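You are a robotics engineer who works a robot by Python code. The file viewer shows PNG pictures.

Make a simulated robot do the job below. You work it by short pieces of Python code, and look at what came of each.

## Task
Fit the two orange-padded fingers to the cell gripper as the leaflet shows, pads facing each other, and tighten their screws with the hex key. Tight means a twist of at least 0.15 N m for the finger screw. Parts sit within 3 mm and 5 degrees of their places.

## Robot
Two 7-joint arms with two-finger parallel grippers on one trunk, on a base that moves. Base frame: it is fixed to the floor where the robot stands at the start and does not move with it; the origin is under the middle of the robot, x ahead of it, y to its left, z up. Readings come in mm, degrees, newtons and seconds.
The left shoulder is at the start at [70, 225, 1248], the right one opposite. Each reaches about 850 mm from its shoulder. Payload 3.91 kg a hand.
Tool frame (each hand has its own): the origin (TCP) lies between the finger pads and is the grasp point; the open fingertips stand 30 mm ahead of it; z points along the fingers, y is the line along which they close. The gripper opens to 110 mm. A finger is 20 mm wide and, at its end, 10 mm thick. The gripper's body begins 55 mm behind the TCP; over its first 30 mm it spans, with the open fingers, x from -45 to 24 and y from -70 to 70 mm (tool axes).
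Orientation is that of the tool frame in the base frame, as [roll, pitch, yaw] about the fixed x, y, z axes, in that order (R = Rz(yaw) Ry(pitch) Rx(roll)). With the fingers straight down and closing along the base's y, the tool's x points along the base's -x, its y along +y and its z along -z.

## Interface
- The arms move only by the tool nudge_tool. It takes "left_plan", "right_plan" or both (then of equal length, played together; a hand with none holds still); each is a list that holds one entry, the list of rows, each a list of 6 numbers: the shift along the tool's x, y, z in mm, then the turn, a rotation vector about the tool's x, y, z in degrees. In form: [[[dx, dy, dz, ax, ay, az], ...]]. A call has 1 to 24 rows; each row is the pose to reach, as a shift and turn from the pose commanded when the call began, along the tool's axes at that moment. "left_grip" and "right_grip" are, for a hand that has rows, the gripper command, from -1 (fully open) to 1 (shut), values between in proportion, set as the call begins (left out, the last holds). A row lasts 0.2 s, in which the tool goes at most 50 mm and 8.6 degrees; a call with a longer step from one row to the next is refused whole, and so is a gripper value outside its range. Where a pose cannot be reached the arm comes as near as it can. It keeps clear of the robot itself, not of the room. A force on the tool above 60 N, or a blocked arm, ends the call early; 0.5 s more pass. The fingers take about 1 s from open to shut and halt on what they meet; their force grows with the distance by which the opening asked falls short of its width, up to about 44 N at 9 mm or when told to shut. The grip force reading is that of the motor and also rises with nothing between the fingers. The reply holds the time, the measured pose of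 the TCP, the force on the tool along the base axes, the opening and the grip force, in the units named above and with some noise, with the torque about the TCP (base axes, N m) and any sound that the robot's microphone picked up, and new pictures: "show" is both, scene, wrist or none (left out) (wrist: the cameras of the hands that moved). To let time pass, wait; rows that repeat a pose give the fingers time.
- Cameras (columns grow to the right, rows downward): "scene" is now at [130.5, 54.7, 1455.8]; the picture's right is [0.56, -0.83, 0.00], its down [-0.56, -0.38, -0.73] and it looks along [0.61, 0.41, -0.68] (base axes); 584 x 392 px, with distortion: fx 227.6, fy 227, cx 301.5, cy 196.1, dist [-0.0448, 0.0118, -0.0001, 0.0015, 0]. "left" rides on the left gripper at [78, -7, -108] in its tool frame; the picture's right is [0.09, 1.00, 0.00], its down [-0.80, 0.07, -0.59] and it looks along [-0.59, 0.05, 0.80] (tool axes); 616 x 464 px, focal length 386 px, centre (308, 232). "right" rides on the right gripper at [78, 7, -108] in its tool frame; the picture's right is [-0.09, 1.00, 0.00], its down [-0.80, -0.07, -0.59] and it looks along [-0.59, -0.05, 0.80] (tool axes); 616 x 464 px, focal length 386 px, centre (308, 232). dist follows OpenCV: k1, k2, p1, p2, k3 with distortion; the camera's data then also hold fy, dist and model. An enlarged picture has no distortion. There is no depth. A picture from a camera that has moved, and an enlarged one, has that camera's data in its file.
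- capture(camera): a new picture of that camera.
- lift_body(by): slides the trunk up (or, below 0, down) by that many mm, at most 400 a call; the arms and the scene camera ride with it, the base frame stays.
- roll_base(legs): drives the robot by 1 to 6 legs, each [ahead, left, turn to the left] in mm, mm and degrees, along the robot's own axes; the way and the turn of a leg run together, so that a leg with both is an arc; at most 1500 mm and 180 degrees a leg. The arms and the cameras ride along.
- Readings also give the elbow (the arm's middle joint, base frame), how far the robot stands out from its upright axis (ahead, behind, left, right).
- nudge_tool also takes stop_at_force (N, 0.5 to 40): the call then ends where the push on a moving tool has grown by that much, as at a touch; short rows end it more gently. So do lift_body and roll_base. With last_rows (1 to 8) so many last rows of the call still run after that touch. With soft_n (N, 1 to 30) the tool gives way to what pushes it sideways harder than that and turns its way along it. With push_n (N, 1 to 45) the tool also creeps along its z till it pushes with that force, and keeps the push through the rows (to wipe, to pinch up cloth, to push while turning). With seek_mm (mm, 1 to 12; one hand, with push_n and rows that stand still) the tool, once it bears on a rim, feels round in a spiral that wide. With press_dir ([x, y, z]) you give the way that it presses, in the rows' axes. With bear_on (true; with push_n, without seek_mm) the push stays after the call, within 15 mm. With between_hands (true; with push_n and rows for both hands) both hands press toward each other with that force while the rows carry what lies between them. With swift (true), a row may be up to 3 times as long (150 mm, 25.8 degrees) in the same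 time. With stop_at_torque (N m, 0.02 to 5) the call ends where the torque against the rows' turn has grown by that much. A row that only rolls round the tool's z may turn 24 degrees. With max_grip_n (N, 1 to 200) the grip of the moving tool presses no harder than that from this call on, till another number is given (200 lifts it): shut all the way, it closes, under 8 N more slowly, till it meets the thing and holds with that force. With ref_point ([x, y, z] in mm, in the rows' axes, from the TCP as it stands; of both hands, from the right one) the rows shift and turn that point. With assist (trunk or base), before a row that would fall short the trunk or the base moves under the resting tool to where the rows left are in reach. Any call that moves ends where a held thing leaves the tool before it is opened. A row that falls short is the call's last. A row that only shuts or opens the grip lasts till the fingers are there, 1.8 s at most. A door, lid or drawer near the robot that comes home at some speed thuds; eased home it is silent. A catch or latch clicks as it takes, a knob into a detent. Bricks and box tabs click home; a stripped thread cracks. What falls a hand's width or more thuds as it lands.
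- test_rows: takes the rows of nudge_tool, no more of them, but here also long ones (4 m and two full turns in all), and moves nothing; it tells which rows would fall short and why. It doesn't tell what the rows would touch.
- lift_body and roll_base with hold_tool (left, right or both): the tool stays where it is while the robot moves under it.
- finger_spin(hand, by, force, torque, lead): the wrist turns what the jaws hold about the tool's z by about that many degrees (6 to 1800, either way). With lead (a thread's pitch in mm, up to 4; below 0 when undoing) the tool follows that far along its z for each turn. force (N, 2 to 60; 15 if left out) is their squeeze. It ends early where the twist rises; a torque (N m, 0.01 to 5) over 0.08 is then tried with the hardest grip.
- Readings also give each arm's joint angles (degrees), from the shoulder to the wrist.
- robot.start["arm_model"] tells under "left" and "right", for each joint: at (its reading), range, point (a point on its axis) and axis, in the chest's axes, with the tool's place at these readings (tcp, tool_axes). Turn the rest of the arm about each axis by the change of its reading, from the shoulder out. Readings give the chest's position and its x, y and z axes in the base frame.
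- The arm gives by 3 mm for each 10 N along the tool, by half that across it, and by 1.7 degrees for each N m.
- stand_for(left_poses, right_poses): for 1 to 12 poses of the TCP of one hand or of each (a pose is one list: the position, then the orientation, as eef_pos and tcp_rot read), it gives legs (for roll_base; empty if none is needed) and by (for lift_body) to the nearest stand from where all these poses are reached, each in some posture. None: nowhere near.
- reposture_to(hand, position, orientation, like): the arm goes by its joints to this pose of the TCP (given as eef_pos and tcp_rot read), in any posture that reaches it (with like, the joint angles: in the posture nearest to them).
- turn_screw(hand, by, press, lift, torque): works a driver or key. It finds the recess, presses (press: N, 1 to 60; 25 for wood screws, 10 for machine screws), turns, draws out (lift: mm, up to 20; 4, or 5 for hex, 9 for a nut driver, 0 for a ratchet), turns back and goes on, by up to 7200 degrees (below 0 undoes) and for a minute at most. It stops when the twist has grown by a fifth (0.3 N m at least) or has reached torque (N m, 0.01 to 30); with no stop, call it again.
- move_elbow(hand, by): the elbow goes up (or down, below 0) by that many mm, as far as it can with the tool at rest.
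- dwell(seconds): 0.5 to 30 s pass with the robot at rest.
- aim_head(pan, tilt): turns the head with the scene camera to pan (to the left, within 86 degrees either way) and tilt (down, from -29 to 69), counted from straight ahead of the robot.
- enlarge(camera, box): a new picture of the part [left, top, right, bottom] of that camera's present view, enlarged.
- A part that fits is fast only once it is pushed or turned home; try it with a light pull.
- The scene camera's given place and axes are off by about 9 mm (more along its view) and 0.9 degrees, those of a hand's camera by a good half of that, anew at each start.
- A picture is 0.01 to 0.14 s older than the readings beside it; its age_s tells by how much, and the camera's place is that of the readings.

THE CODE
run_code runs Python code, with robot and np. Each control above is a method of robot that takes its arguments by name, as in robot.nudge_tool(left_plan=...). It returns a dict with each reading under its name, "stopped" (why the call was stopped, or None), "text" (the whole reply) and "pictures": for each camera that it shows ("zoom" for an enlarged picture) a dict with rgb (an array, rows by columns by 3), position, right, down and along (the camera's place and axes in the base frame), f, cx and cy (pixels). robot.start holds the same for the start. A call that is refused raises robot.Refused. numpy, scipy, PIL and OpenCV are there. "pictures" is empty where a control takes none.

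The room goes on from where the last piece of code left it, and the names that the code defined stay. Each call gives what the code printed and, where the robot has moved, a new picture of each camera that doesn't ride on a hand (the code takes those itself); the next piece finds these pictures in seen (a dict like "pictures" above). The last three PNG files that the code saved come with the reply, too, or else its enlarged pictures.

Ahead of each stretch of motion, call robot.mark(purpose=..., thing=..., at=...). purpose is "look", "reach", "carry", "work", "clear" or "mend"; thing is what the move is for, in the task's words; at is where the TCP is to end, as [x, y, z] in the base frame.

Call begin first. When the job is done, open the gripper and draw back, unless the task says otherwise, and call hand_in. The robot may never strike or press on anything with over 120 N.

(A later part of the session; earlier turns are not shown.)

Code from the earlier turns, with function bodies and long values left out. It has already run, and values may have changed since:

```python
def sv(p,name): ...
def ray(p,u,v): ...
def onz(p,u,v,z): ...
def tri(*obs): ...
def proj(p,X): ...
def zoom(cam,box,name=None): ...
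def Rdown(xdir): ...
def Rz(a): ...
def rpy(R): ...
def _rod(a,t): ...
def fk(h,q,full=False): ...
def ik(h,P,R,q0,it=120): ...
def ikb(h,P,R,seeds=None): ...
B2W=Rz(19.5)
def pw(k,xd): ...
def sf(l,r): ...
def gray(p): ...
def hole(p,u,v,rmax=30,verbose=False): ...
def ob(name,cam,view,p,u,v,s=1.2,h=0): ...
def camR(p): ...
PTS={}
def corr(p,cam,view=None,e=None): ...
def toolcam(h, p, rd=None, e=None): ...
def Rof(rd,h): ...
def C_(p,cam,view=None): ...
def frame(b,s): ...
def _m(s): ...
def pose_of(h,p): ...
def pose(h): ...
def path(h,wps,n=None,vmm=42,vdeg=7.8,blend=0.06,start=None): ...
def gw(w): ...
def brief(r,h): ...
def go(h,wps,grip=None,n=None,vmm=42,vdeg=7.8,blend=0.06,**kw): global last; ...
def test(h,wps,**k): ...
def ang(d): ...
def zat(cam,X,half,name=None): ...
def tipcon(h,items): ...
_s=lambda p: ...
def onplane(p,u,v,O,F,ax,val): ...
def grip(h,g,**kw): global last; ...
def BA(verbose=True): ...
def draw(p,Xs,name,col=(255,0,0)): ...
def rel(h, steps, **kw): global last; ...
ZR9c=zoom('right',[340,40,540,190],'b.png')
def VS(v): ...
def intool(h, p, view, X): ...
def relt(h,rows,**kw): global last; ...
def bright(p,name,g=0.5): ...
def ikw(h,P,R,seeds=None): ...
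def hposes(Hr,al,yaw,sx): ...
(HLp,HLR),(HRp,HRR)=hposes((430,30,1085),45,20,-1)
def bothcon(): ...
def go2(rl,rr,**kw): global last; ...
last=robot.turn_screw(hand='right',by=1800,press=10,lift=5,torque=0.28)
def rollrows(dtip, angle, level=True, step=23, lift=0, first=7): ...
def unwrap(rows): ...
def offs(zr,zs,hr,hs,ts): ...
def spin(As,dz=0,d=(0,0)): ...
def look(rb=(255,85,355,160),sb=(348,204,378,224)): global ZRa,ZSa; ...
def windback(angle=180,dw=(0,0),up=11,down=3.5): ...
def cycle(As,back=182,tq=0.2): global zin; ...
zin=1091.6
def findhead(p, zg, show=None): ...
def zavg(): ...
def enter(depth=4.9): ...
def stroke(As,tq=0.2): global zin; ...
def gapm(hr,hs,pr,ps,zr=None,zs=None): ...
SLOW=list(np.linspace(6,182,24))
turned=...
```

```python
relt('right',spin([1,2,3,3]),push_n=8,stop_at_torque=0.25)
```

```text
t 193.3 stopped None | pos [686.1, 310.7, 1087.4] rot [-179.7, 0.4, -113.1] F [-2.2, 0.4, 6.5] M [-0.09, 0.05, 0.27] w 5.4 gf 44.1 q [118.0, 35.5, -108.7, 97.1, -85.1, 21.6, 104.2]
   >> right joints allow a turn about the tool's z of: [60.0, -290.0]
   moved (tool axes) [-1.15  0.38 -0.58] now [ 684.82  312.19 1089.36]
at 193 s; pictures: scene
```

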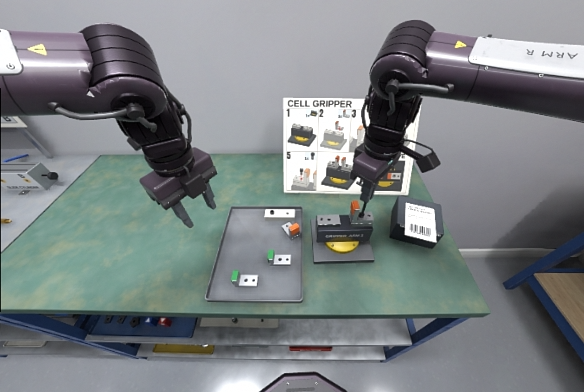

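```python
zinR=zin
PR,RR=pose('right');waitR=np.r_[(B2W@[715,-105,0])[:2],1165]
FB=frame(PTS['Bb'].copy(),PTS['Bs'].copy())
PTS['Bb']=onz(C_(ZR9c,'right','r9'),233,238,PTS['Bs'][2]);FB=frame(PTS['Bb'].copy(),PTS['Bs'].copy());RB=Rdown(ang(FB[:,0]));print(ang(FB[:,0]))
gB=PTS['Bb']+FB@[-20.5,0,48];hovB=gB+[0,0,45]
robot.mark(purpose="clear",thing="finger screw",at=list(PR+[0,0,60]))
relt('right',[[0,0,-1.5,0,0,-4.5],[0,0,-8,0,0,-4.5],[1,0,-25,0,0,-4.5],[2,0,-48,0,0,-4.5],[2,0,-62,0,0,-4.5]])
ZR30=zoom('right',[215,40,395,175]);bright(ZR30,'c.png',.7)
robot.mark(purpose="reach",thing="orange-padded finger",at=list(gB))
PL,RL=pose('left')
go2(path('left',[(np.r_[hovB[:2]*.85+PL[:2]*.15,hovB[2]+35],RB),(hovB,RB)],vmm=32),path('right',[(waitR,Rdown(-60))],vmm=26))
ZL7=zoom('left',[190,10,430,190],'a.png');print([proj(C_(ZL7,'left'),PTS[n]) for n in('Bb','Bs','Bc1','Bc2')])
sv(robot.capture(camera='left')['pictures']['left'],'b.png')
```

```text
52.99004751968409
t 194.7 stopped None | pos [686.7, 306.2, 1145.0] rot [-179.9, 0.3, -108.9] F [0.7, 0.5, -0.2] M [-0.02, 0.0, 0.01] w 5.3 gf 43.6 q [136.7, 29.8, -125.4, 97.2, -76.3, 37.5, 100.7]
   >> right joints allow a turn about the tool's z of: [70.0, -280.0]
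   moved (tool axes) [  4.17  -3.3  -57.08] now [ 685.81  306.99 1146.43]
9 every row is in reach
t 197.7 stopped None | pos [638.2, 473.7, 988.1] rot [-179.9, 0.0, 53.1] F [0.9, 0.0, -0.2] M [0.03, 0.02, 0.0] w 47.9 gf 0.1 q [114.5, 2.7, -124.5, 82.3, -59.9, 28.3, 20.5]
   >> left joints allow a turn about the tool's z of: [210.0, -160.0]
   >> right joints allow a turn about the tool's z of: [140.0, -200.0]
t 197.7 stopped None | pos [706.3, 140.5, 1165.2] rot [-180.0, 0.1, -60.3] F [0.7, -0.3, -0.7] M [-0.01, 0.03, -0.02] w 5.3 gf 44.0 q [156.9, 46.0, -147.6, 103.5, -80.4, 38.7, 30.8]
   >> left joints allow a turn about the tool's z of: [210.0, -160.0]
   >> right joints allow a turn about the tool's z of: [140.0, -200.0]
[636.99 472.39 988.91] [ 704.7   142.41 1166.4 ]
[array([323.9 , 203.25]), array([333.61, 102.26]), array([410.45,  57.32]), array([263.58,  49.93])]
at 198 s; pictures: scene, c.png, a.png, b.png
```

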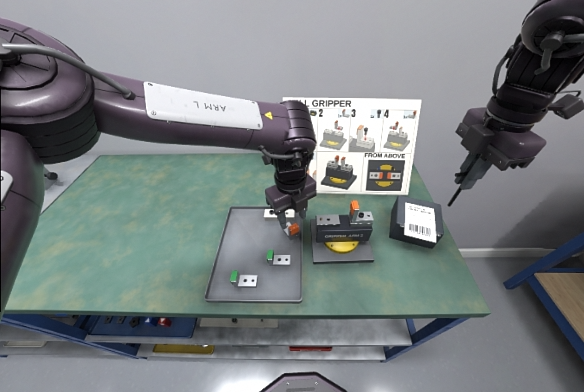

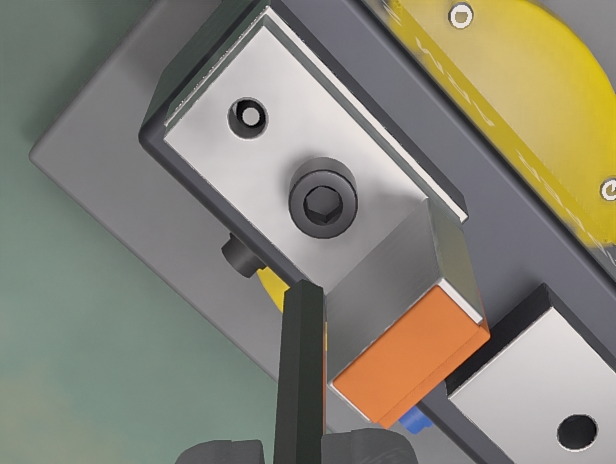

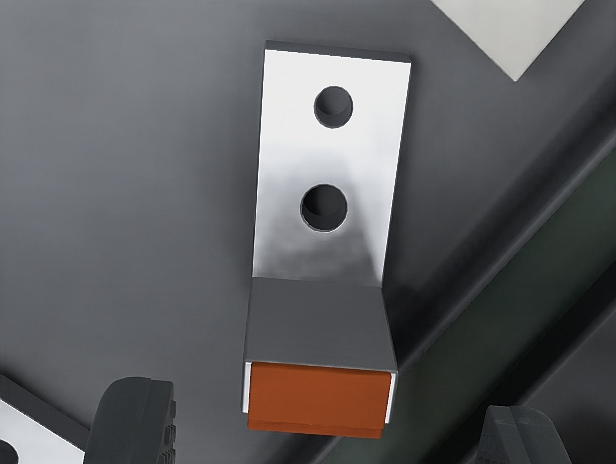

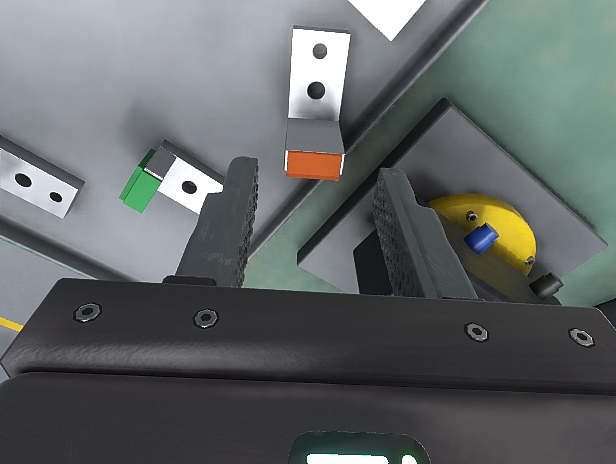

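```python
ob('Bb','left','l7',ZL7,324,208);ob('Bs','left','l7',ZL7,333.5,107);ob('Bc1','left','l7',ZL7,411,63);ob('Bc2','left','l7',ZL7,264,50);ob('Bb','right','r9',ZR9c,233,238);ob('bFR','left','l7',ZL7,515,81)
BA(['l7','Bb','Bs','jLh','sL'])
b_,s_=intool('left',ZL7,'l7',PTS['Bb']),intool('left',ZL7,'l7',PTS['Bs']);yaw=ang(s_-b_);print(b_,s_,yaw)
d=b_-[20.5,20.5*np.radians(yaw),48]
relt('left',[[d[0]*min(1,2*t),d[1]*min(1,2*t),d[2]*t,0,0,yaw*t] for t in(.15,.45,.75,.93,1)])
ZL8=zoom('left',[215,10,425,168],'a.png')
if np.linalg.norm(last['left_force'])<4: grip('left',1)
ZL9=zoom('left',[215,10,425,168],'b.png')
```

```text
mean 0.58 worst [('Bc2', 'r9', 3.7), ('RBL', 's0', 2.4), ('LFR', 's0', 2.1), ('RFR', 's0', 1.9)]
scene [ 3.05  2.94 13.99 -0.18 -0.6  -0.31] +- [1.41 1.38 1.4  0.12 0.13 0.11]
left [-5.09  0.65 -3.59 -0.04  0.43  0.36] +- [0.25 0.53 0.79 0.12 0.08 0.06]
right [ 2.27 -2.55  1.68 -0.23 -0.01 -0.04] +- [0.24 0.51 0.77 0.11 0.08 0.05]
l7 [-0.01 -0.4   0.05  0.03  0.01 -0.02]
Bb [648.55 488.91 895.19] [0.43 0.41 0.91]
Bs [659.93 504.04 895.19] [0.41 0.39 0.91]
jLh [655.27 383.87 984.46] [0.46 0.4  0.96]
sL [682.07 560.84 913.13] [0.47 0.49 0.95]
[19.64 -0.62 93.43] [38.57 -0.69 93.46] -0.22412823690318914
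t 199.1 stopped None | pos [635.8, 472.0, 942.6] rot [-179.9, 0.0, 53.1] F [-0.5, -0.5, 0.3] M [0.04, 0.01, -0.03] w 47.9 gf 0.1 q [109.2, 1.8, -126.2, 80.8, -57.4, 24.1, 20.8]
   >> left joints allow a turn about the tool's z of: [210.0, -160.0]
   moved (tool axes) [-2.35  0.02 46.4 ] now [635.58 470.58 942.51]
t 200.4 stopped None | pos [636.4, 470.6, 943.7] rot [-179.6, 0.0, 53.3] F [0.0, 0.4, 2.9] M [0.06, 0.02, 0.0] w 26.8 gf 43.8 q [109.1, 1.5, -126.2, 80.4, -57.8, 24.5, 20.9]
   >> left_mean force: [0.3, -0.07, 0.9]
   >> right_mean force: [0.05, 0.04, -0.29]
   >> left joints allow a turn about the tool's z of: [210.0, -160.0]
at 200 s; pictures: scene, a.png, b.png
```

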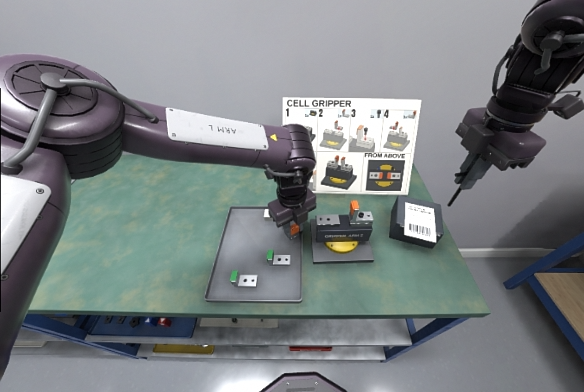

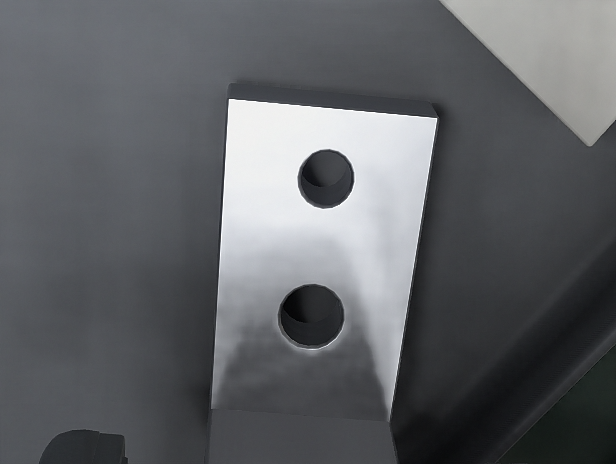

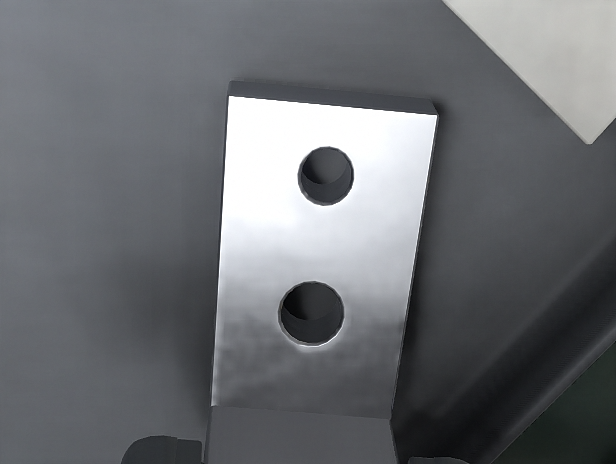

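```python
tc=toolcam('left',ZL9)
for z in (47,48,49):
    pts=[onz(tc,*uv,z) for uv in[(311.5,314),(326,176),(229,96),(437,115),(211,405),(391,419)]];print(z,np.array(pts)[:,:2].ravel(),np.linalg.norm(pts[0]-pts[1]),np.linalg.norm(pts[2]-pts[3]),ang(pts[2]+pts[3]-pts[4]-pts[5]))
hbB=onz(tc,311.5,314,48)+[0,0,10]
FL_=frame(PTS['jRh'].copy(),PTS['jLh'].copy());RJL=Rdown(ang(FL_[:,0]));seatB=PTS['jLh']+[0,0,1]-RJL@hbB;hov=seatB+[0,0,14]
P,R=pose('left');wps=[(P+[0,0,80],Rdown(70)),(np.r_[P[:2]*.75+hov[:2]*.25,hov[2]+14],Rdown(88)),(hov+FL_@[14,0,9],Rdown(108)),(hov,RJL)]
rows=path('left',wps,vmm=30);print(np.array([FL_.T@(P+R@np.array(r[:3])-PTS['jLh'])-[0,0,58] for r in rows]).round(0))
robot.mark(purpose="carry",thing="orange-padded finger",at=list(seatB))
t=robot.test_rows(left_plan=[rows])['text'];print(t)
if 'every row' in t: go('left',wps,vmm=30)
ZL10=zoom('left',[245,10,405,130],'a.png');ZS34=zoom('scene',[302,190,368,234],'b.png')
```

```text
47 [ 22.51  -0.08  41.25  -0.2   49.81 -13.67  49.91  13.21   7.4  -13.57
   7.43  13.68] 18.747007219536275 26.873162328277413 -0.38067652856145373
48 [ 22.15  -0.    41.01  -0.12  49.63 -13.67  49.73  13.37   6.95 -13.58
   6.97  13.84] 18.865456764522214 27.042955501813964 -0.3806765285614541
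49 [ 21.79   0.08  40.77  -0.04  49.44 -13.68  49.54  13.53   6.49 -13.59
   6.52  14.01] 18.98390630950816 27.21274867535051 -0.3806765285614581
[[ 87. -14. -85.]
 [ 87. -14. -57.]
 [ 86. -14. -30.]
 [ 80. -13.  -7.]
 [ 69. -11.  12.]
 [ 54.  -9.  26.]
 [ 31.  -6.  27.]
 [  7.  -2.  25.]
 [-14.  -0.  19.]
 [-22.  -0.  15.]]
every row is in reach
t 202.9 stopped None | pos [662.7, 366.4, 1059.2] rot [179.8, 0.5, 111.2] F [-0.1, -0.1, -0.6] M [0.01, -0.01, -0.02] w 26.8 gf 44.4 q [117.1, -12.7, -115.1, 66.5, -70.9, 36.2, 78.8]
   >> left joints allow a turn about the tool's z of: [80.0, -100.0]
   cam-pose [ 664.13  364.42 1059.25] err [0.8  1.18 1.79] rot err [-0.36 -0.33 -0.15]
at 203 s; pictures: scene, a.png, b.png
```

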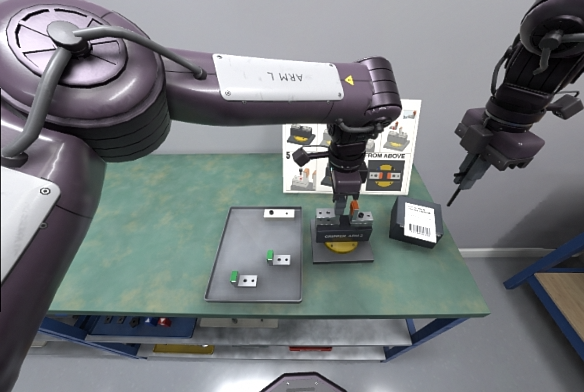

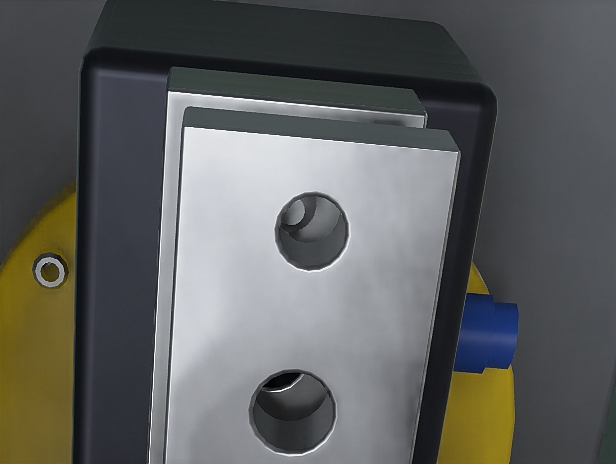

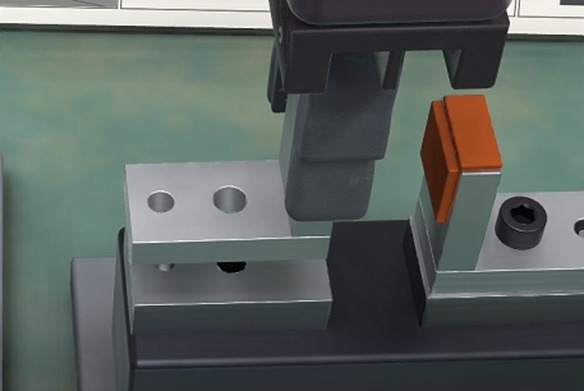

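```python
tc=toolcam('left',ZL10);print([onz(tc,*uv,48.5) for uv in[(292.5,412),(312,231),(184,126),(459,152)]])
ob('LFL','left','l10',ZL10,167,91);ob('LBL','left','l10',ZL10,427,115)
for n,uv in dict(LFL=(135,304),LFR=(331,298),RFL=(425,297)).items(): ob(n,'scene','s34',ZS34,*uv)
for n,a_,b_ in [('Jb',(292.5,412),(230,199)),('Js',(312,231),(160.5,201)),('Jc1',(184,126),(131,241)),('Jc2',(459,152),(125,164))]:
    ob(n,'left','l10',ZL10,*a_);ob(n,'scene','s34',ZS34,*b_)
BA(['l10','s34'])
for n in('Jb','Js','Jc1','Jc2','LFL','LBL'): print(n,FL_.T@(PTS[n]-PTS['jLh']),intool('left',ZL10,'l10',PTS[n]))
a=C_(ZL10,'left','l10');zj=PTS['jLh'][2]
print('pin top',FL_.T@(onz(a,293,211,zj+7.4)-PTS['jLh']),'jaw edge',[FL_.T@(onz(a,*uv,zj)-PTS['jLh']) for uv in[(167,91),(148,460)]],'foot edge',[FL_.T@(onz(a,*uv,PTS['Js'][2])-PTS['jLh']) for uv in[(184,126),(168,460)]])
```

```text
[array([22.05, -0.07, 48.5 ]), array([40.95, -0.13, 48.5 ]), array([ 49.58, -13.79,  48.5 ]), array([49.61, 13.54, 48.5 ])]
mean 0.59 worst [('Bc2', 'r9', 3.7), ('RBL', 's0', 2.4), ('LFR', 's0', 2.2), ('RFR', 's0', 1.9)]
scene [ 3.46  2.93 13.21 -0.18 -0.61 -0.32] +- [1.36 1.35 1.36 0.12 0.13 0.11]
left [-5.1   0.59 -4.09 -0.05  0.43  0.37] +- [0.25 0.52 0.77 0.12 0.08 0.06]
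right [ 2.27 -2.63  1.19 -0.24 -0.02 -0.04] +- [0.24 0.51 0.75 0.11 0.08 0.05]
l10 [ 0.09 -1.1  -0.73  0.08 -0.01  0.03]
s34 [-0.1   0.02 -0.32 -0.01 -0.   -0.01]
Jb [ 2.24 -1.31 25.3 ] [22.05 -0.03 48.96]
Js [21.29 -1.3  25.27] [41.1  -0.11 48.86]
Jc1 [30.09 12.4  25.44] [ 49.86 -13.83  48.6 ]
Jc2 [ 29.93 -15.08  25.15] [49.79 13.65 48.97]
LFL [28.72 14.7   0.01] [ 48.64 -16.2   74.03]
LBL [ 28.58 -14.88  -0.02] [48.6  13.38 74.15]
pin top [18.86 -0.3   7.4 ] jaw edge [array([28.63, 14.71,  0.  ]), array([-14.83,  14.79,   0.  ])] foot edge [array([30.04, 12.4 , 25.27]), array([-4.35, 12.07, 25.27])]
at 203 s; pictures: none, as the robot has not moved
```

```python
relt('left',[[-1.4,-.9,1,0,0,.3]]+[[-2.3,-1.5,z,0,0,.4] for z in (2.5,4.5,6.5,8.5,10.5,12.5,14,15.5,17,18.5)],stop_at_force=6)
ZL11=zoom('left',[245,20,405,140],'a.png');ZS35=zoom('scene',[302,190,368,234],'b.png')
```

```text
t 205.6 stopped stopped in row 11 (left hand): the force on the tool changed by as much as was asked; the commanded pose now lies on the row's line, as far along as the tool got | pos [663.3, 363.8, 1043.7] rot [179.9, 0.4, 111.2] F [0.5, -0.2, 0.5] M [0.01, 0.09, 0.02] w 26.8 gf 44.2 q [115.3, -13.2, -115.5, 66.3, -70.1, 34.7, 79.2]
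   >> left joints allow a turn about the tool's z of: [80.0, -100.0]
   >> stopped in row 11 (left hand): the force on the tool changed by as much as was asked; the commanded pose now lies on the row's line, as far along as the tool got
   moved (tool axes) [-0.98 -1.67 15.03] now [ 663.02  362.8  1044.22]
at 206 s; pictures: scene, a.png, b.png
```

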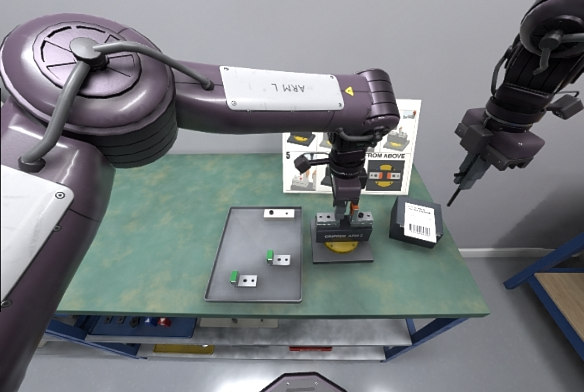

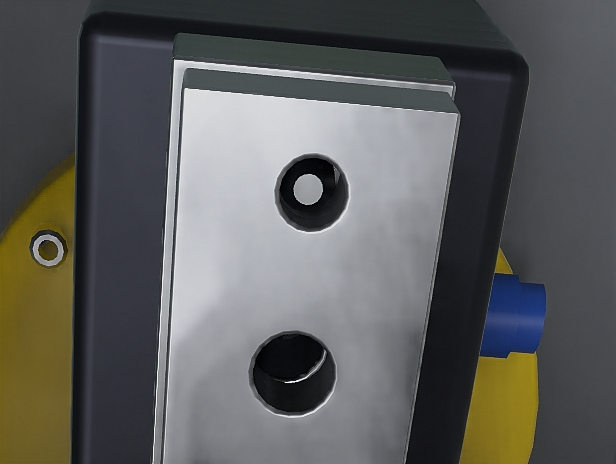

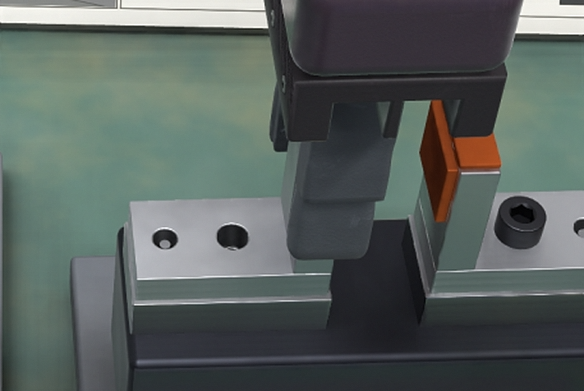

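```python
robot.mark(purpose="work",thing="orange-padded finger",at=list(pose('left')[0]))
relt('left',[[.2,-.6,0],[.2,-.6,1],[.2,-.6,3]])
ZL12=zoom('left',[245,20,405,140],'a.png');ZS36=zoom('scene',[302,190,368,234],'b.png')
```

```text
t 206.4 stopped None | pos [662.8, 363.8, 1043.5] rot [179.7, 0.2, 111.1] F [1.7, -1.5, 8.2] M [0.19, 0.12, -0.04] w 26.8 gf 43.3 q [115.3, -13.1, -115.5, 66.5, -70.2, 34.4, 79.2]
   >> left joints allow a turn about the tool's z of: [80.0, -100.0]
   moved (tool axes) [-0.28 -0.8   0.44] now [ 662.38  362.25 1043.78]
at 206 s; pictures: scene, a.png, b.png
```

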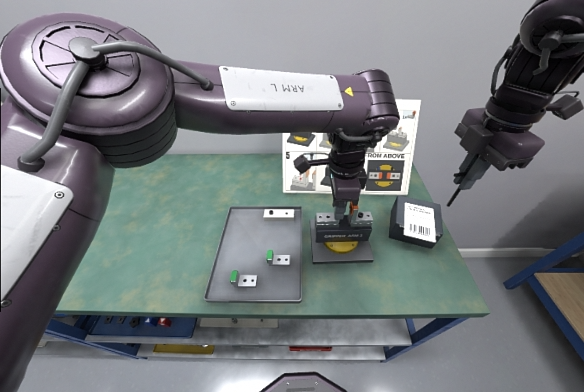

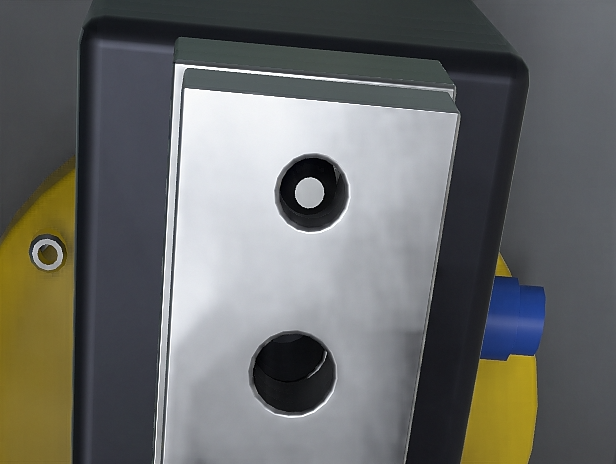

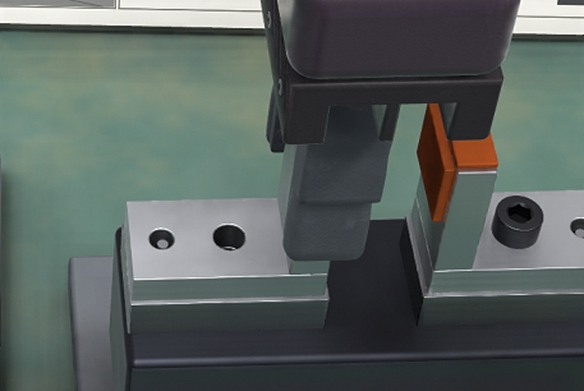

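```python
P,R=pose('left');zfootL=P[2]-48.7
robot.mark(purpose="clear",thing="orange-padded finger",at=list(P+[0,0,50]))
grip('left',gw(40))
hovS=PTS['sL']+[0,0,30+20]
wps=[(P+[0,0,60],RJL),(np.r_[P[:2]*.4+hovS[:2]*.6,1075],RJL),(hovS,RJL)]
robot.mark(purpose="reach",thing="finger screw",at=list(PTS['sL']+[0,0,23]))
t=robot.test_rows(left_plan=[path('left',wps,vmm=36,blend=.05)])['text'];print(t)
if 'every row' in t: go('left',wps,vmm=36,blend=.05)
ZL13=zoom('left',[240,60,400,180],'a.png');print([proj(C_(ZL13,'left'),PTS[n]) for n in('sL','bFL','bBL')])
ZS37=zoom('scene',[308,188,378,232],'b.png')
```

```text
t 208.1 stopped None | pos [662.7, 364.3, 1044.8] rot [-180.0, 0.6, 111.2] F [0.1, -0.7, 0.7] M [0.02, -0.04, 0.01] w 39.8 gf 0.1 q [115.2, -12.8, -115.3, 66.5, -70.2, 34.6, 79.1]
   >> left_mean force: [0.24, -0.16, -0.06]
   >> right_mean force: [-0.08, 0.01, -0.29]
   >> left joints allow a turn about the tool's z of: [80.0, -100.0]
every row is in reach
t 210.9 stopped None | pos [684.5, 561.4, 960.2] rot [179.8, -0.1, 111.3] F [0.3, -0.4, -0.5] M [0.0, 0.0, 0.0] w 39.8 gf 0.0 q [106.3, 4.5, -127.8, 64.5, -62.8, 29.6, 60.9]
   >> left joints allow a turn about the tool's z of: [250.0, -120.0]
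   cam-pose [684.99 559.4  959.97] err [ 2.75 -1.28 -3.28] rot err [ 0.16 -0.1  -0.32]
[array([275.28, 391.89]), array([165.55, 166.58]), array([428.61, 196.23])]
at 211 s; pictures: scene, a.png, b.png
```

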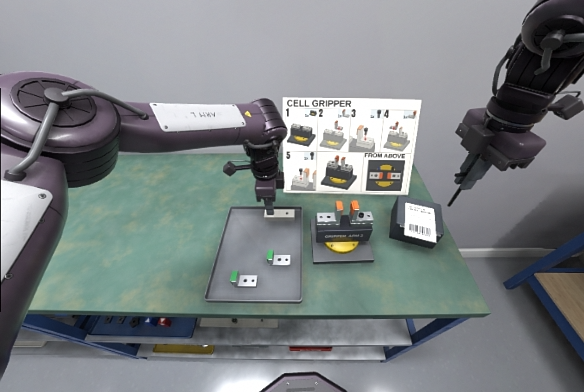

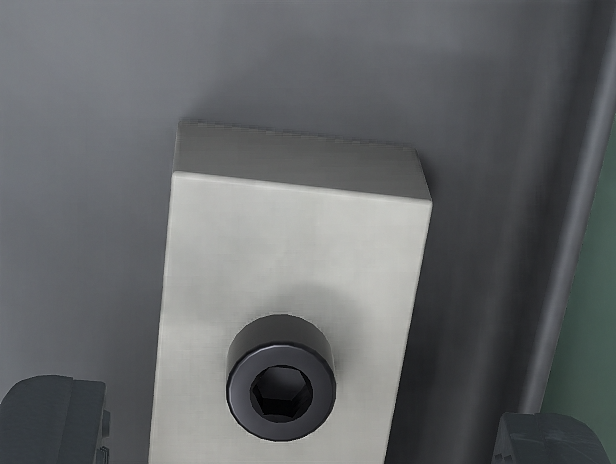

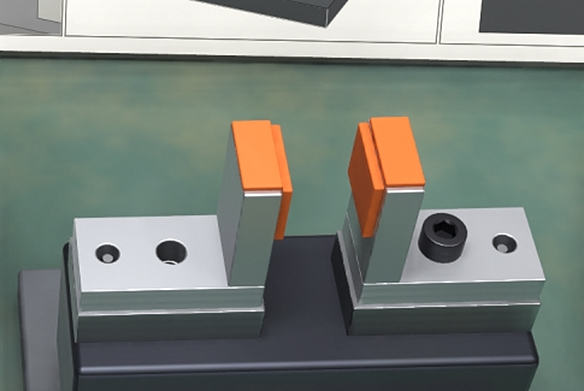

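```python
ob('sL','left','l13',ZL13,281,392.5,s=1.5);ob('bFL','left','l13',ZL13,172,171,s=1.5);ob('bBL','left','l13',ZL13,433,200,s=1.5)
BA(['l13','sL']);s_=intool('left',ZL13,'l13',PTS['sL']);b_=intool('left',ZL13,'l13',PTS['bFL']);print(s_,b_)
dz=b_[2]-31.4
relt('left',[[(s_[0]-.3)*min(1,2*t),s_[1]*min(1,2*t),dz*t] for t in(.2,.5,.75,.92,1)],left_grip=gw(26),stop_at_force=5)
ZL14=zoom('left',[230,90,390,210]);bright(ZL14,'a.png',.8)
```

```text
mean 0.58 worst [('Bc2', 'r9', 3.7), ('RBL', 's0', 2.4), ('LFR', 's0', 2.2), ('RFR', 's0', 1.9)]
scene [ 3.37  2.94 13.06 -0.17 -0.6  -0.32] +- [1.35 1.35 1.34 0.12 0.13 0.11]
left [-5.12  0.58 -4.22 -0.05  0.43  0.37] +- [0.25 0.52 0.75 0.12 0.08 0.06]
right [ 2.29 -2.64  1.08 -0.24 -0.03 -0.04] +- [0.24 0.51 0.74 0.11 0.08 0.05]
l13 [-0.42 -0.11 -0.34  0.01 -0.03 -0.01]
sL [682.38 560.79 913.1 ] [0.41 0.4  0.9 ]
[ 1.86 -1.53 47.05] [ 24.15 -15.85  55.13]
t 212.4 stopped None | pos [679.9, 564.0, 936.8] rot [180.0, -0.2, 111.0] F [-0.6, -0.4, -0.1] M [0.01, 0.01, 0.02] w 26.0 gf 0.1 q [103.8, 4.9, -128.1, 64.5, -61.3, 27.5, 61.0]
   >> left joints allow a turn about the tool's z of: [250.0, -120.0]
   moved (tool axes) [ 3.49 -2.09 23.03] now [681.83 561.97 936.93]
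at 212 s; pictures: scene, a.png
```

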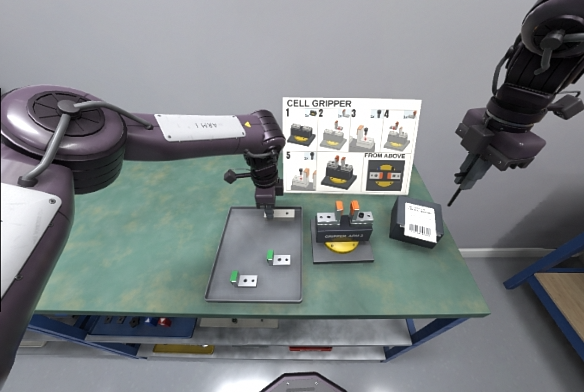

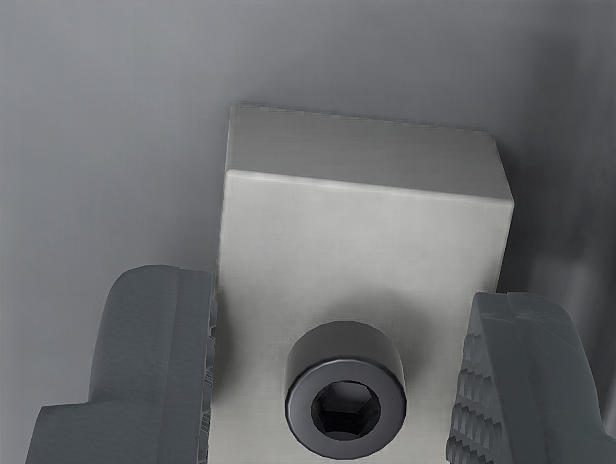

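```python
tc=toolcam('left',ZL14)
for z in(31,32,33): print(z,np.linalg.norm(onz(tc,226,169,z)-onz(tc,515,201,z)),np.linalg.norm(PTS['bFL']-PTS['bBL']),onz(tc,346,409,z-8))
s_=onz(tc,346,409,23.7)
relt('left',[[s_[0]*.6,s_[1]*.9,.2]]*4,left_grip=1)
ZL15=zoom('left',[260,135,380,225]);bright(ZL15,'c.png',.7)
if 9<last['left_width']<15:
    P,R=pose('left');hovH=PTS['jLh']+FL_@[3,0,72]
    robot.mark(purpose="carry",thing="finger screw",at=list(PTS['jLh']+[0,0,47]))
    wps=[(P+[0,0,72],R),(np.r_[P[:2]*.55+hovH[:2]*.45,1068],RJL),(hovH+FL_@[22,-6,12],RJL),(hovH,RJL)]
    rows=path('left',wps,vmm=30,blend=.05);print(np.array([FL_.T@(P+R@np.array(r[:3])-PTS['jLh'])-[0,0,48] for r in rows]).round(0))
    t=robot.test_rows(left_plan=[rows])['text'];print(t)
    if 'every row' in t: go('left',wps,vmm=30,blend=.05)
ZL16=zoom('left',[220,70,420,220]);bright(ZL16,'a.png',.8);ZS38=zoom('scene',[302,190,368,234],'b.png')
```

```text
31 29.62456283368087 29.820487059339168 [-1.3  1.1 23. ]
32 29.832112819570895 29.820487059339168 [-1.9  1.2 24. ]
33 30.03966280546092 29.820487059339168 [-2.5  1.3 25. ]
t 213.2 stopped None | pos [681.7, 561.9, 936.1] rot [180.0, -0.2, 111.0] F [0.6, 0.7, 0.0] M [-0.02, 0.0, 0.0] w 12.0 gf 43.8 q [103.7, 4.4, -128.2, 63.8, -61.5, 27.8, 60.9]
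   >> left_mean force: [0.0, 0.15, 0.0]
   >> right_mean force: [0.21, -0.07, -0.04]
   >> left joints allow a turn about the tool's z of: [250.0, -120.0]
   moved (tool axes) [-1.36 -0.42 -0.83] now [681.93 560.55 937.76]
[[155. -89. -81.]
 [155. -89. -53.]
 [152. -87. -27.]
 [137. -78.  -8.]
 [118. -67.   9.]
 [ 98. -56.  25.]
 [ 77. -42.  35.]
 [ 54. -26.  36.]
 [ 31. -11.  35.]
 [ 11.  -3.  28.]
 [  3.   0.  24.]]
every row is in reach
t 215.9 stopped None | pos [654.0, 387.5, 1055.5] rot [179.9, 0.4, 111.5] F [-0.1, 0.5, -0.3] M [0.0, 0.0, 0.02] w 12.0 gf 43.9 q [116.7, -8.0, -114.1, 71.2, -71.5, 33.6, 78.7]
   >> left joints allow a turn about the tool's z of: [120.0, -100.0]
   cam-pose [ 654.28  386.85 1056.35] err [-0.08  0.6  -0.33] rot err [-0.17 -0.22  0.13]
at 216 s; pictures: scene, c.png, a.png, b.png
```

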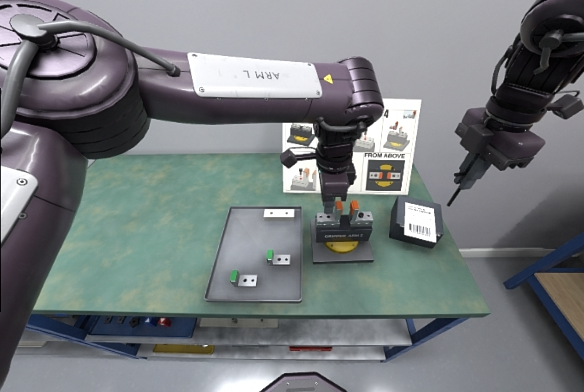

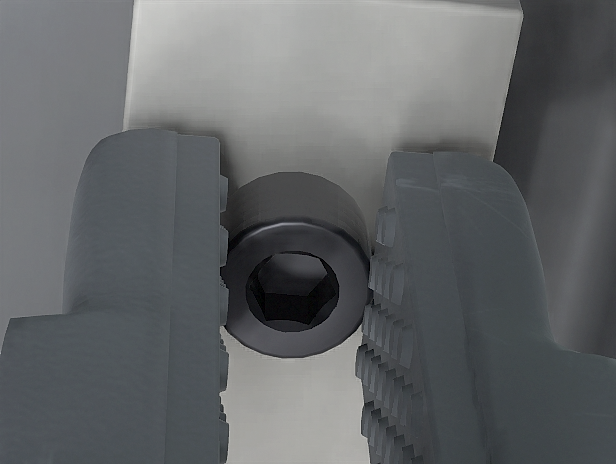

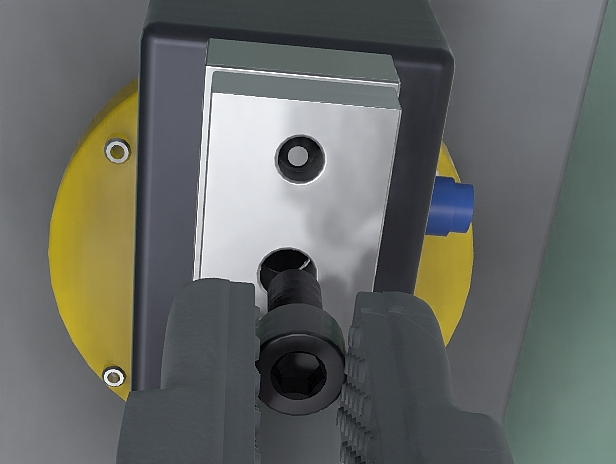

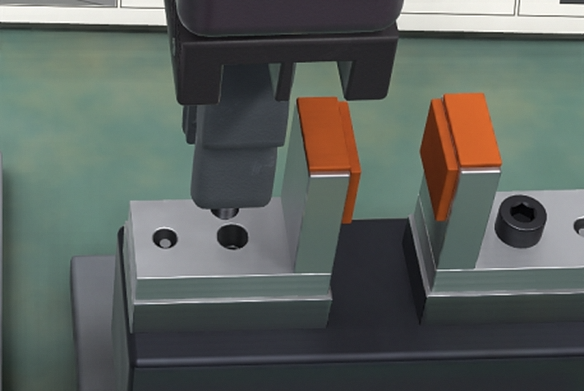

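```python
tc=toolcam('left',ZL16);hd=onz(tc,299,375,24);print('head',hd,'tip edge',onz(tc,296,268,48))
for z in(59,60,61,62): print(z,'small',onz(tc,300.5,159.5,z),'big',onz(tc,287,274,z),'pin',onz(tc,298,156,z+2.7),'w',np.linalg.norm(onz(tc,211,93,z)-onz(tc,401,110,z)))
d=onz(tc,287,274,61)-(hd+[0,0,24]);d[1]-=.2;print(d)
relt('left',[[d[0]*.6,d[1]*.6,3],[d[0],d[1],7.5],[d[0],d[1],10]])
ZL17=zoom('left',[240,85,400,205]);bright(ZL17,'a.png',.8)
```

```text
head [ 0.15 -0.16 24.  ] tip edge [ 4.05 -0.3  48.  ]
59 small [16.24 -0.58 59.  ] big [-2.28 -0.78 59.  ] pin [15.74 -0.82 61.7 ] w 27.402869076899393
60 small [15.87 -0.51 60.  ] big [-2.76 -0.72 60.  ] pin [15.38 -0.76 62.7 ] w 27.563368882714204
61 small [15.5  -0.44 61.  ] big [-3.24 -0.65 61.  ] pin [15.01 -0.69 63.7 ] w 27.72386868852902
62 small [15.13 -0.37 62.  ] big [-3.72 -0.58 62.  ] pin [14.64 -0.62 64.7 ] w 27.88436849434384
[-3.39 -0.69 13.  ]
t 217.3 stopped None | pos [652.3, 382.0, 1043.7] rot [179.9, 0.3, 111.5] F [-0.4, 0.5, -0.5] M [0.0, 0.0, 0.05] w 12.0 gf 43.9 q [115.3, -8.9, -114.3, 70.8, -70.9, 32.4, 79.4]
   >> left joints allow a turn about the tool's z of: [120.0, -100.0]
   moved (tool axes) [-4.52 -2.22 12.99] now [ 653.92  381.8  1043.37]
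at 217 s; pictures: scene, a.png
```

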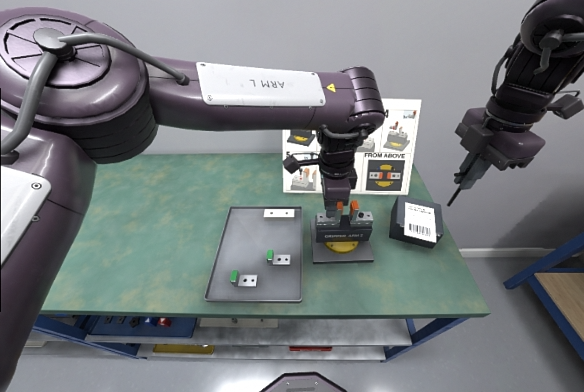

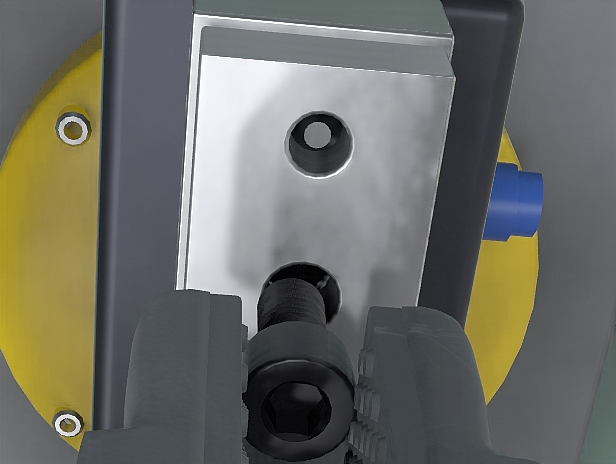

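```python
tc=toolcam('left',ZL17);print('tip edge',onz(tc,294,277,48))
for z in(48,49,50): print(z,'small',onz(tc,319.5,145,z),'big',onz(tc,300,300,z),'w',np.linalg.norm(onz(tc,200,54,z)-onz(tc,455,78,z)))
d=onz(tc,319.5,145,49.2)-[18.9,0,0]-(hd+[0,0,24]);d[1]-=.3;print(d)
relt('left',[[d[0],d[1],z] for z in (0,1,3,5.5,8,10.5,12.5,14)],stop_at_force=5)
ZL18=zoom('left',[240,95,400,215]);bright(ZL18,'a.png',.7);ZS39=zoom('scene',[302,190,368,234],'b.png')
```

```text
tip edge [ 4.06 -0.19 48.  ]
48 small [20.11  1.01 48.  ] big [ 1.18  0.81 48.  ] w 27.539166089541446
49 small [19.74  1.09 49.  ] big [ 0.69  0.9  49.  ] w 27.71157186285424
50 small [19.36  1.17 50.  ] big [ 0.2   0.98 50.  ] w 27.88397763616703
[0.61 0.96 1.2 ]
t 219.1 stopped None | pos [654.5, 383.9, 1032.3] rot [179.9, 0.3, 111.5] F [1.5, -1.0, 1.9] M [0.05, 0.03, -0.03] w 12.0 gf 43.6 q [114.0, -8.7, -114.8, 70.9, -70.1, 31.3, 79.5]
   >> left joints allow a turn about the tool's z of: [120.0, -100.0]
   moved (tool axes) [ 1.15  1.62 10.57] now [ 655.01  383.44 1032.8 ]
at 219 s; pictures: scene, a.png, b.png
```

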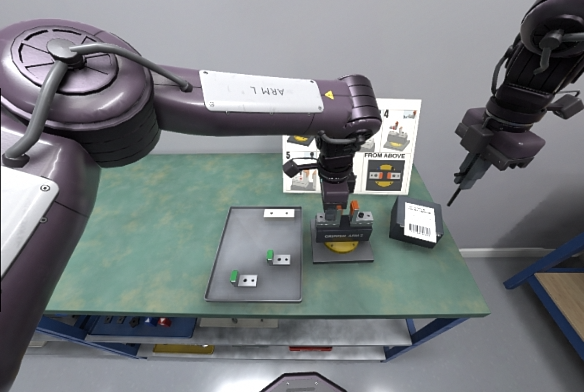

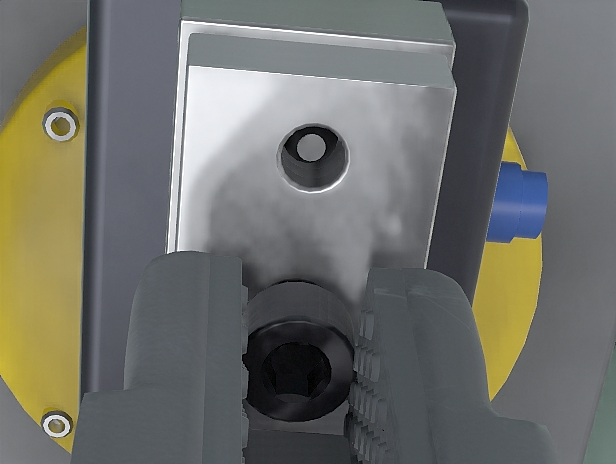

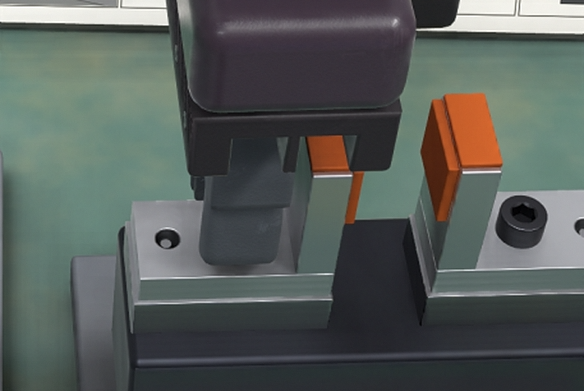

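```python
tc=toolcam('left',ZL18);print('head',onz(tc,297,372,24))
for z in(36,37,38,39):
    c=[onz(tc,*uv,z+10) for uv in[(181,20),(455,44)]]
    print(z,'small',onz(tc,313,157.5,z),'pin',onz(tc,311,148,z+2.7),'w',np.linalg.norm(onz(tc,187,66,z)-onz(tc,457,90,z)),'jaw hole from end',(c[0]+c[1])/2-[28.65,0,0])
```

```text
head [ 0.18 -0.14 24.  ]
36 small [19.07 -0.06 36.  ] pin [19.   -0.16 38.7 ] w 27.506740774099146 jaw hole from end [ 0.26 -0.14 46.  ]
37 small [18.66  0.03 37.  ] pin [18.59 -0.08 39.7 ] w 27.69293102346643 jaw hole from end [-0.06 -0.06 47.  ]
38 small [18.25  0.11 38.  ] pin [18.19  0.   40.7 ] w 27.879121272833707 jaw hole from end [-0.38  0.01 48.  ]
39 small [17.84  0.19 39.  ] pin [17.79  0.08 41.7 ] w 28.065311522200986 jaw hole from end [-0.7   0.09 49.  ]
at 219 s; pictures: none, as the robot has not moved
```

```python
relt('left',[[-.2,0,1],[-.2,0,1.8]],stop_at_force=5)
P,R=pose('left');waitL2=HLp-HLR[:,2]*150
robot.mark(purpose="clear",thing="finger screw",at=list(waitL2))
grip('left',gw(26))
ZL19=zoom('left',[255,110,385,208]);bright(ZL19,'c.png',.7)
P,R=pose('left');wps=[(P+FL_@[5,0,60],R),(waitL2,HLR)]
t=robot.test_rows(left_plan=[path('left',wps,vmm=34,blend=.03)])['text'];print(t)
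if 'every row' in t: go('left',wps,vmm=34,blend=.03)
ZS40=zoom('scene',[312,200,350,226]);bright(ZS40,'b.png',.7)
ZR31=zoom('right',[255,80,355,155]);bright(ZR31,'a.png',.7)
```

```text
t 219.8 stopped None | pos [654.5, 383.9, 1032.3] rot [179.9, 0.4, 111.5] F [2.2, -0.6, 6.2] M [-0.04, 0.08, 0.03] w 12.0 gf 44.5 q [113.9, -8.6, -114.7, 71.0, -70.1, 31.2, 79.5]
   >> left joints allow a turn about the tool's z of: [120.0, -100.0]
   moved (tool axes) [ 0.03 -0.1  -0.04] now [ 654.91  383.43 1032.83]
t 221.3 stopped None | pos [656.0, 386.7, 1032.2] rot [-180.0, 0.3, 111.5] F [0.1, 0.1, -0.4] M [0.0, 0.0, -0.01] w 25.7 gf 0.0 q [113.9, -8.7, -114.8, 70.8, -70.2, 31.3, 79.3]
   >> left_mean force: [-0.93, -0.43, -0.52]
   >> right_mean force: [0.02, -0.11, -0.15]
   >> left joints allow a turn about the tool's z of: [120.0, -100.0]
every row is in reach
t 224.7 stopped None | pos [465.7, 563.3, 1205.5] rot [179.6, 45.1, 131.5] F [0.2, -0.2, -0.1] M [0.01, -0.01, 0.04] w 25.7 gf 0.0 q [123.2, 80.8, -91.2, 133.2, -59.4, 32.7, 93.3]
   >> left joints allow a turn about the tool's z of: [260.0, -80.0]
   cam-pose [ 466.    561.3  1205.84] err [-0.26 -1.34 -4.67] rot err [ 0.18 -0.28 -0.15]
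at 225 s; pictures: scene, c.png, b.png, a.png
```

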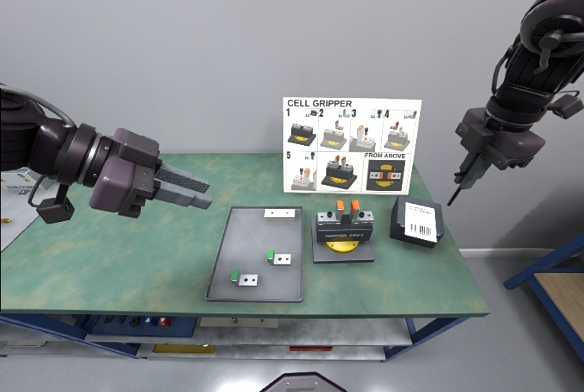

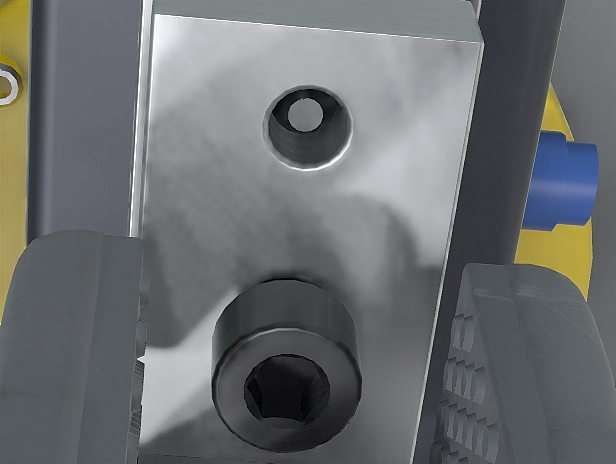

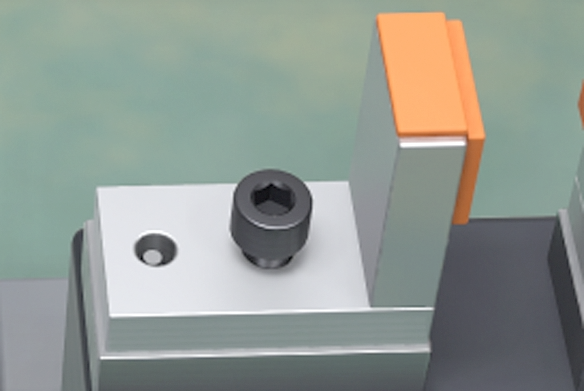

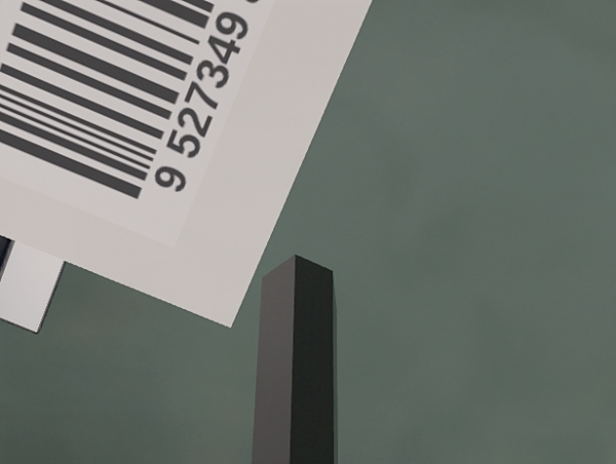

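```python
tc=toolcam('right',ZR31);v=[onz(tc,*uv,90.5) for uv in[(296,254),(262,276),(333,271)]];print(v)
TIP=np.array([(v[0][0]-3.46+(v[1][0]+v[2][0])/2-1.73)/2,(v[1][1]+v[2][1])/2,90.5]);print(TIP)
headL=PTS['jLh']+[0,0,23.5];Rh=Rdown(141);hov=headL+[0,0,11]-Rh@TIP
P,R=pose('right');wps=[((P+hov)/2*[1,1,0]+[0,0,1166],Rdown(40)),(hov+FL_@[4,0,52],Rdown(132)),(hov,Rh)]
rows=unwrap(path('right',wps,vmm=26,vdeg=19,blend=.04))
print(np.array([np.r_[FL_.T@(P+R@np.array(r[:3])-PTS['jLh'])-[0,0,90.5],r[5]] for r in rows]).round(0))
t=robot.test_rows(right_plan=[rows])['text'];print(t)
robot.mark(purpose="carry",thing="hex key",at=list(hov))
if 'every row' in t:
    try: relt('right',rows)
    except robot.Refused as e: print('refused',e)
SB=(312,200,350,226);look((255,70,355,145),SB)
```

```text
[array([ 5.62,  0.08, 90.5 ]), array([ 3.96, -2.99, 90.5 ]), array([ 3.86,  3.08, 90.5 ])]
[ 2.17  0.04 90.5 ]
[[-231.   39.   91.   -9.]
 [-209.   35.   91.  -27.]
 [-187.   31.   91.  -45.]
 [-166.   28.   91.  -63.]
 [-144.   24.   91.  -82.]
 [-122.   20.   91. -100.]
 [ -98.   16.   90. -118.]
 [ -73.   12.   89. -136.]
 [ -49.    8.   88. -154.]
 [ -25.    3.   87. -172.]
 [  -4.    0.   83. -190.]
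 [   0.   -1.   64. -196.]
 [  -1.   -1.   43. -200.]
 [  -2.   -1.   34. -201.]]
every row is in reach
refused row 1 steps farther than a row can; nothing moved
at 225 s; pictures: scene, a.png, b.png
```

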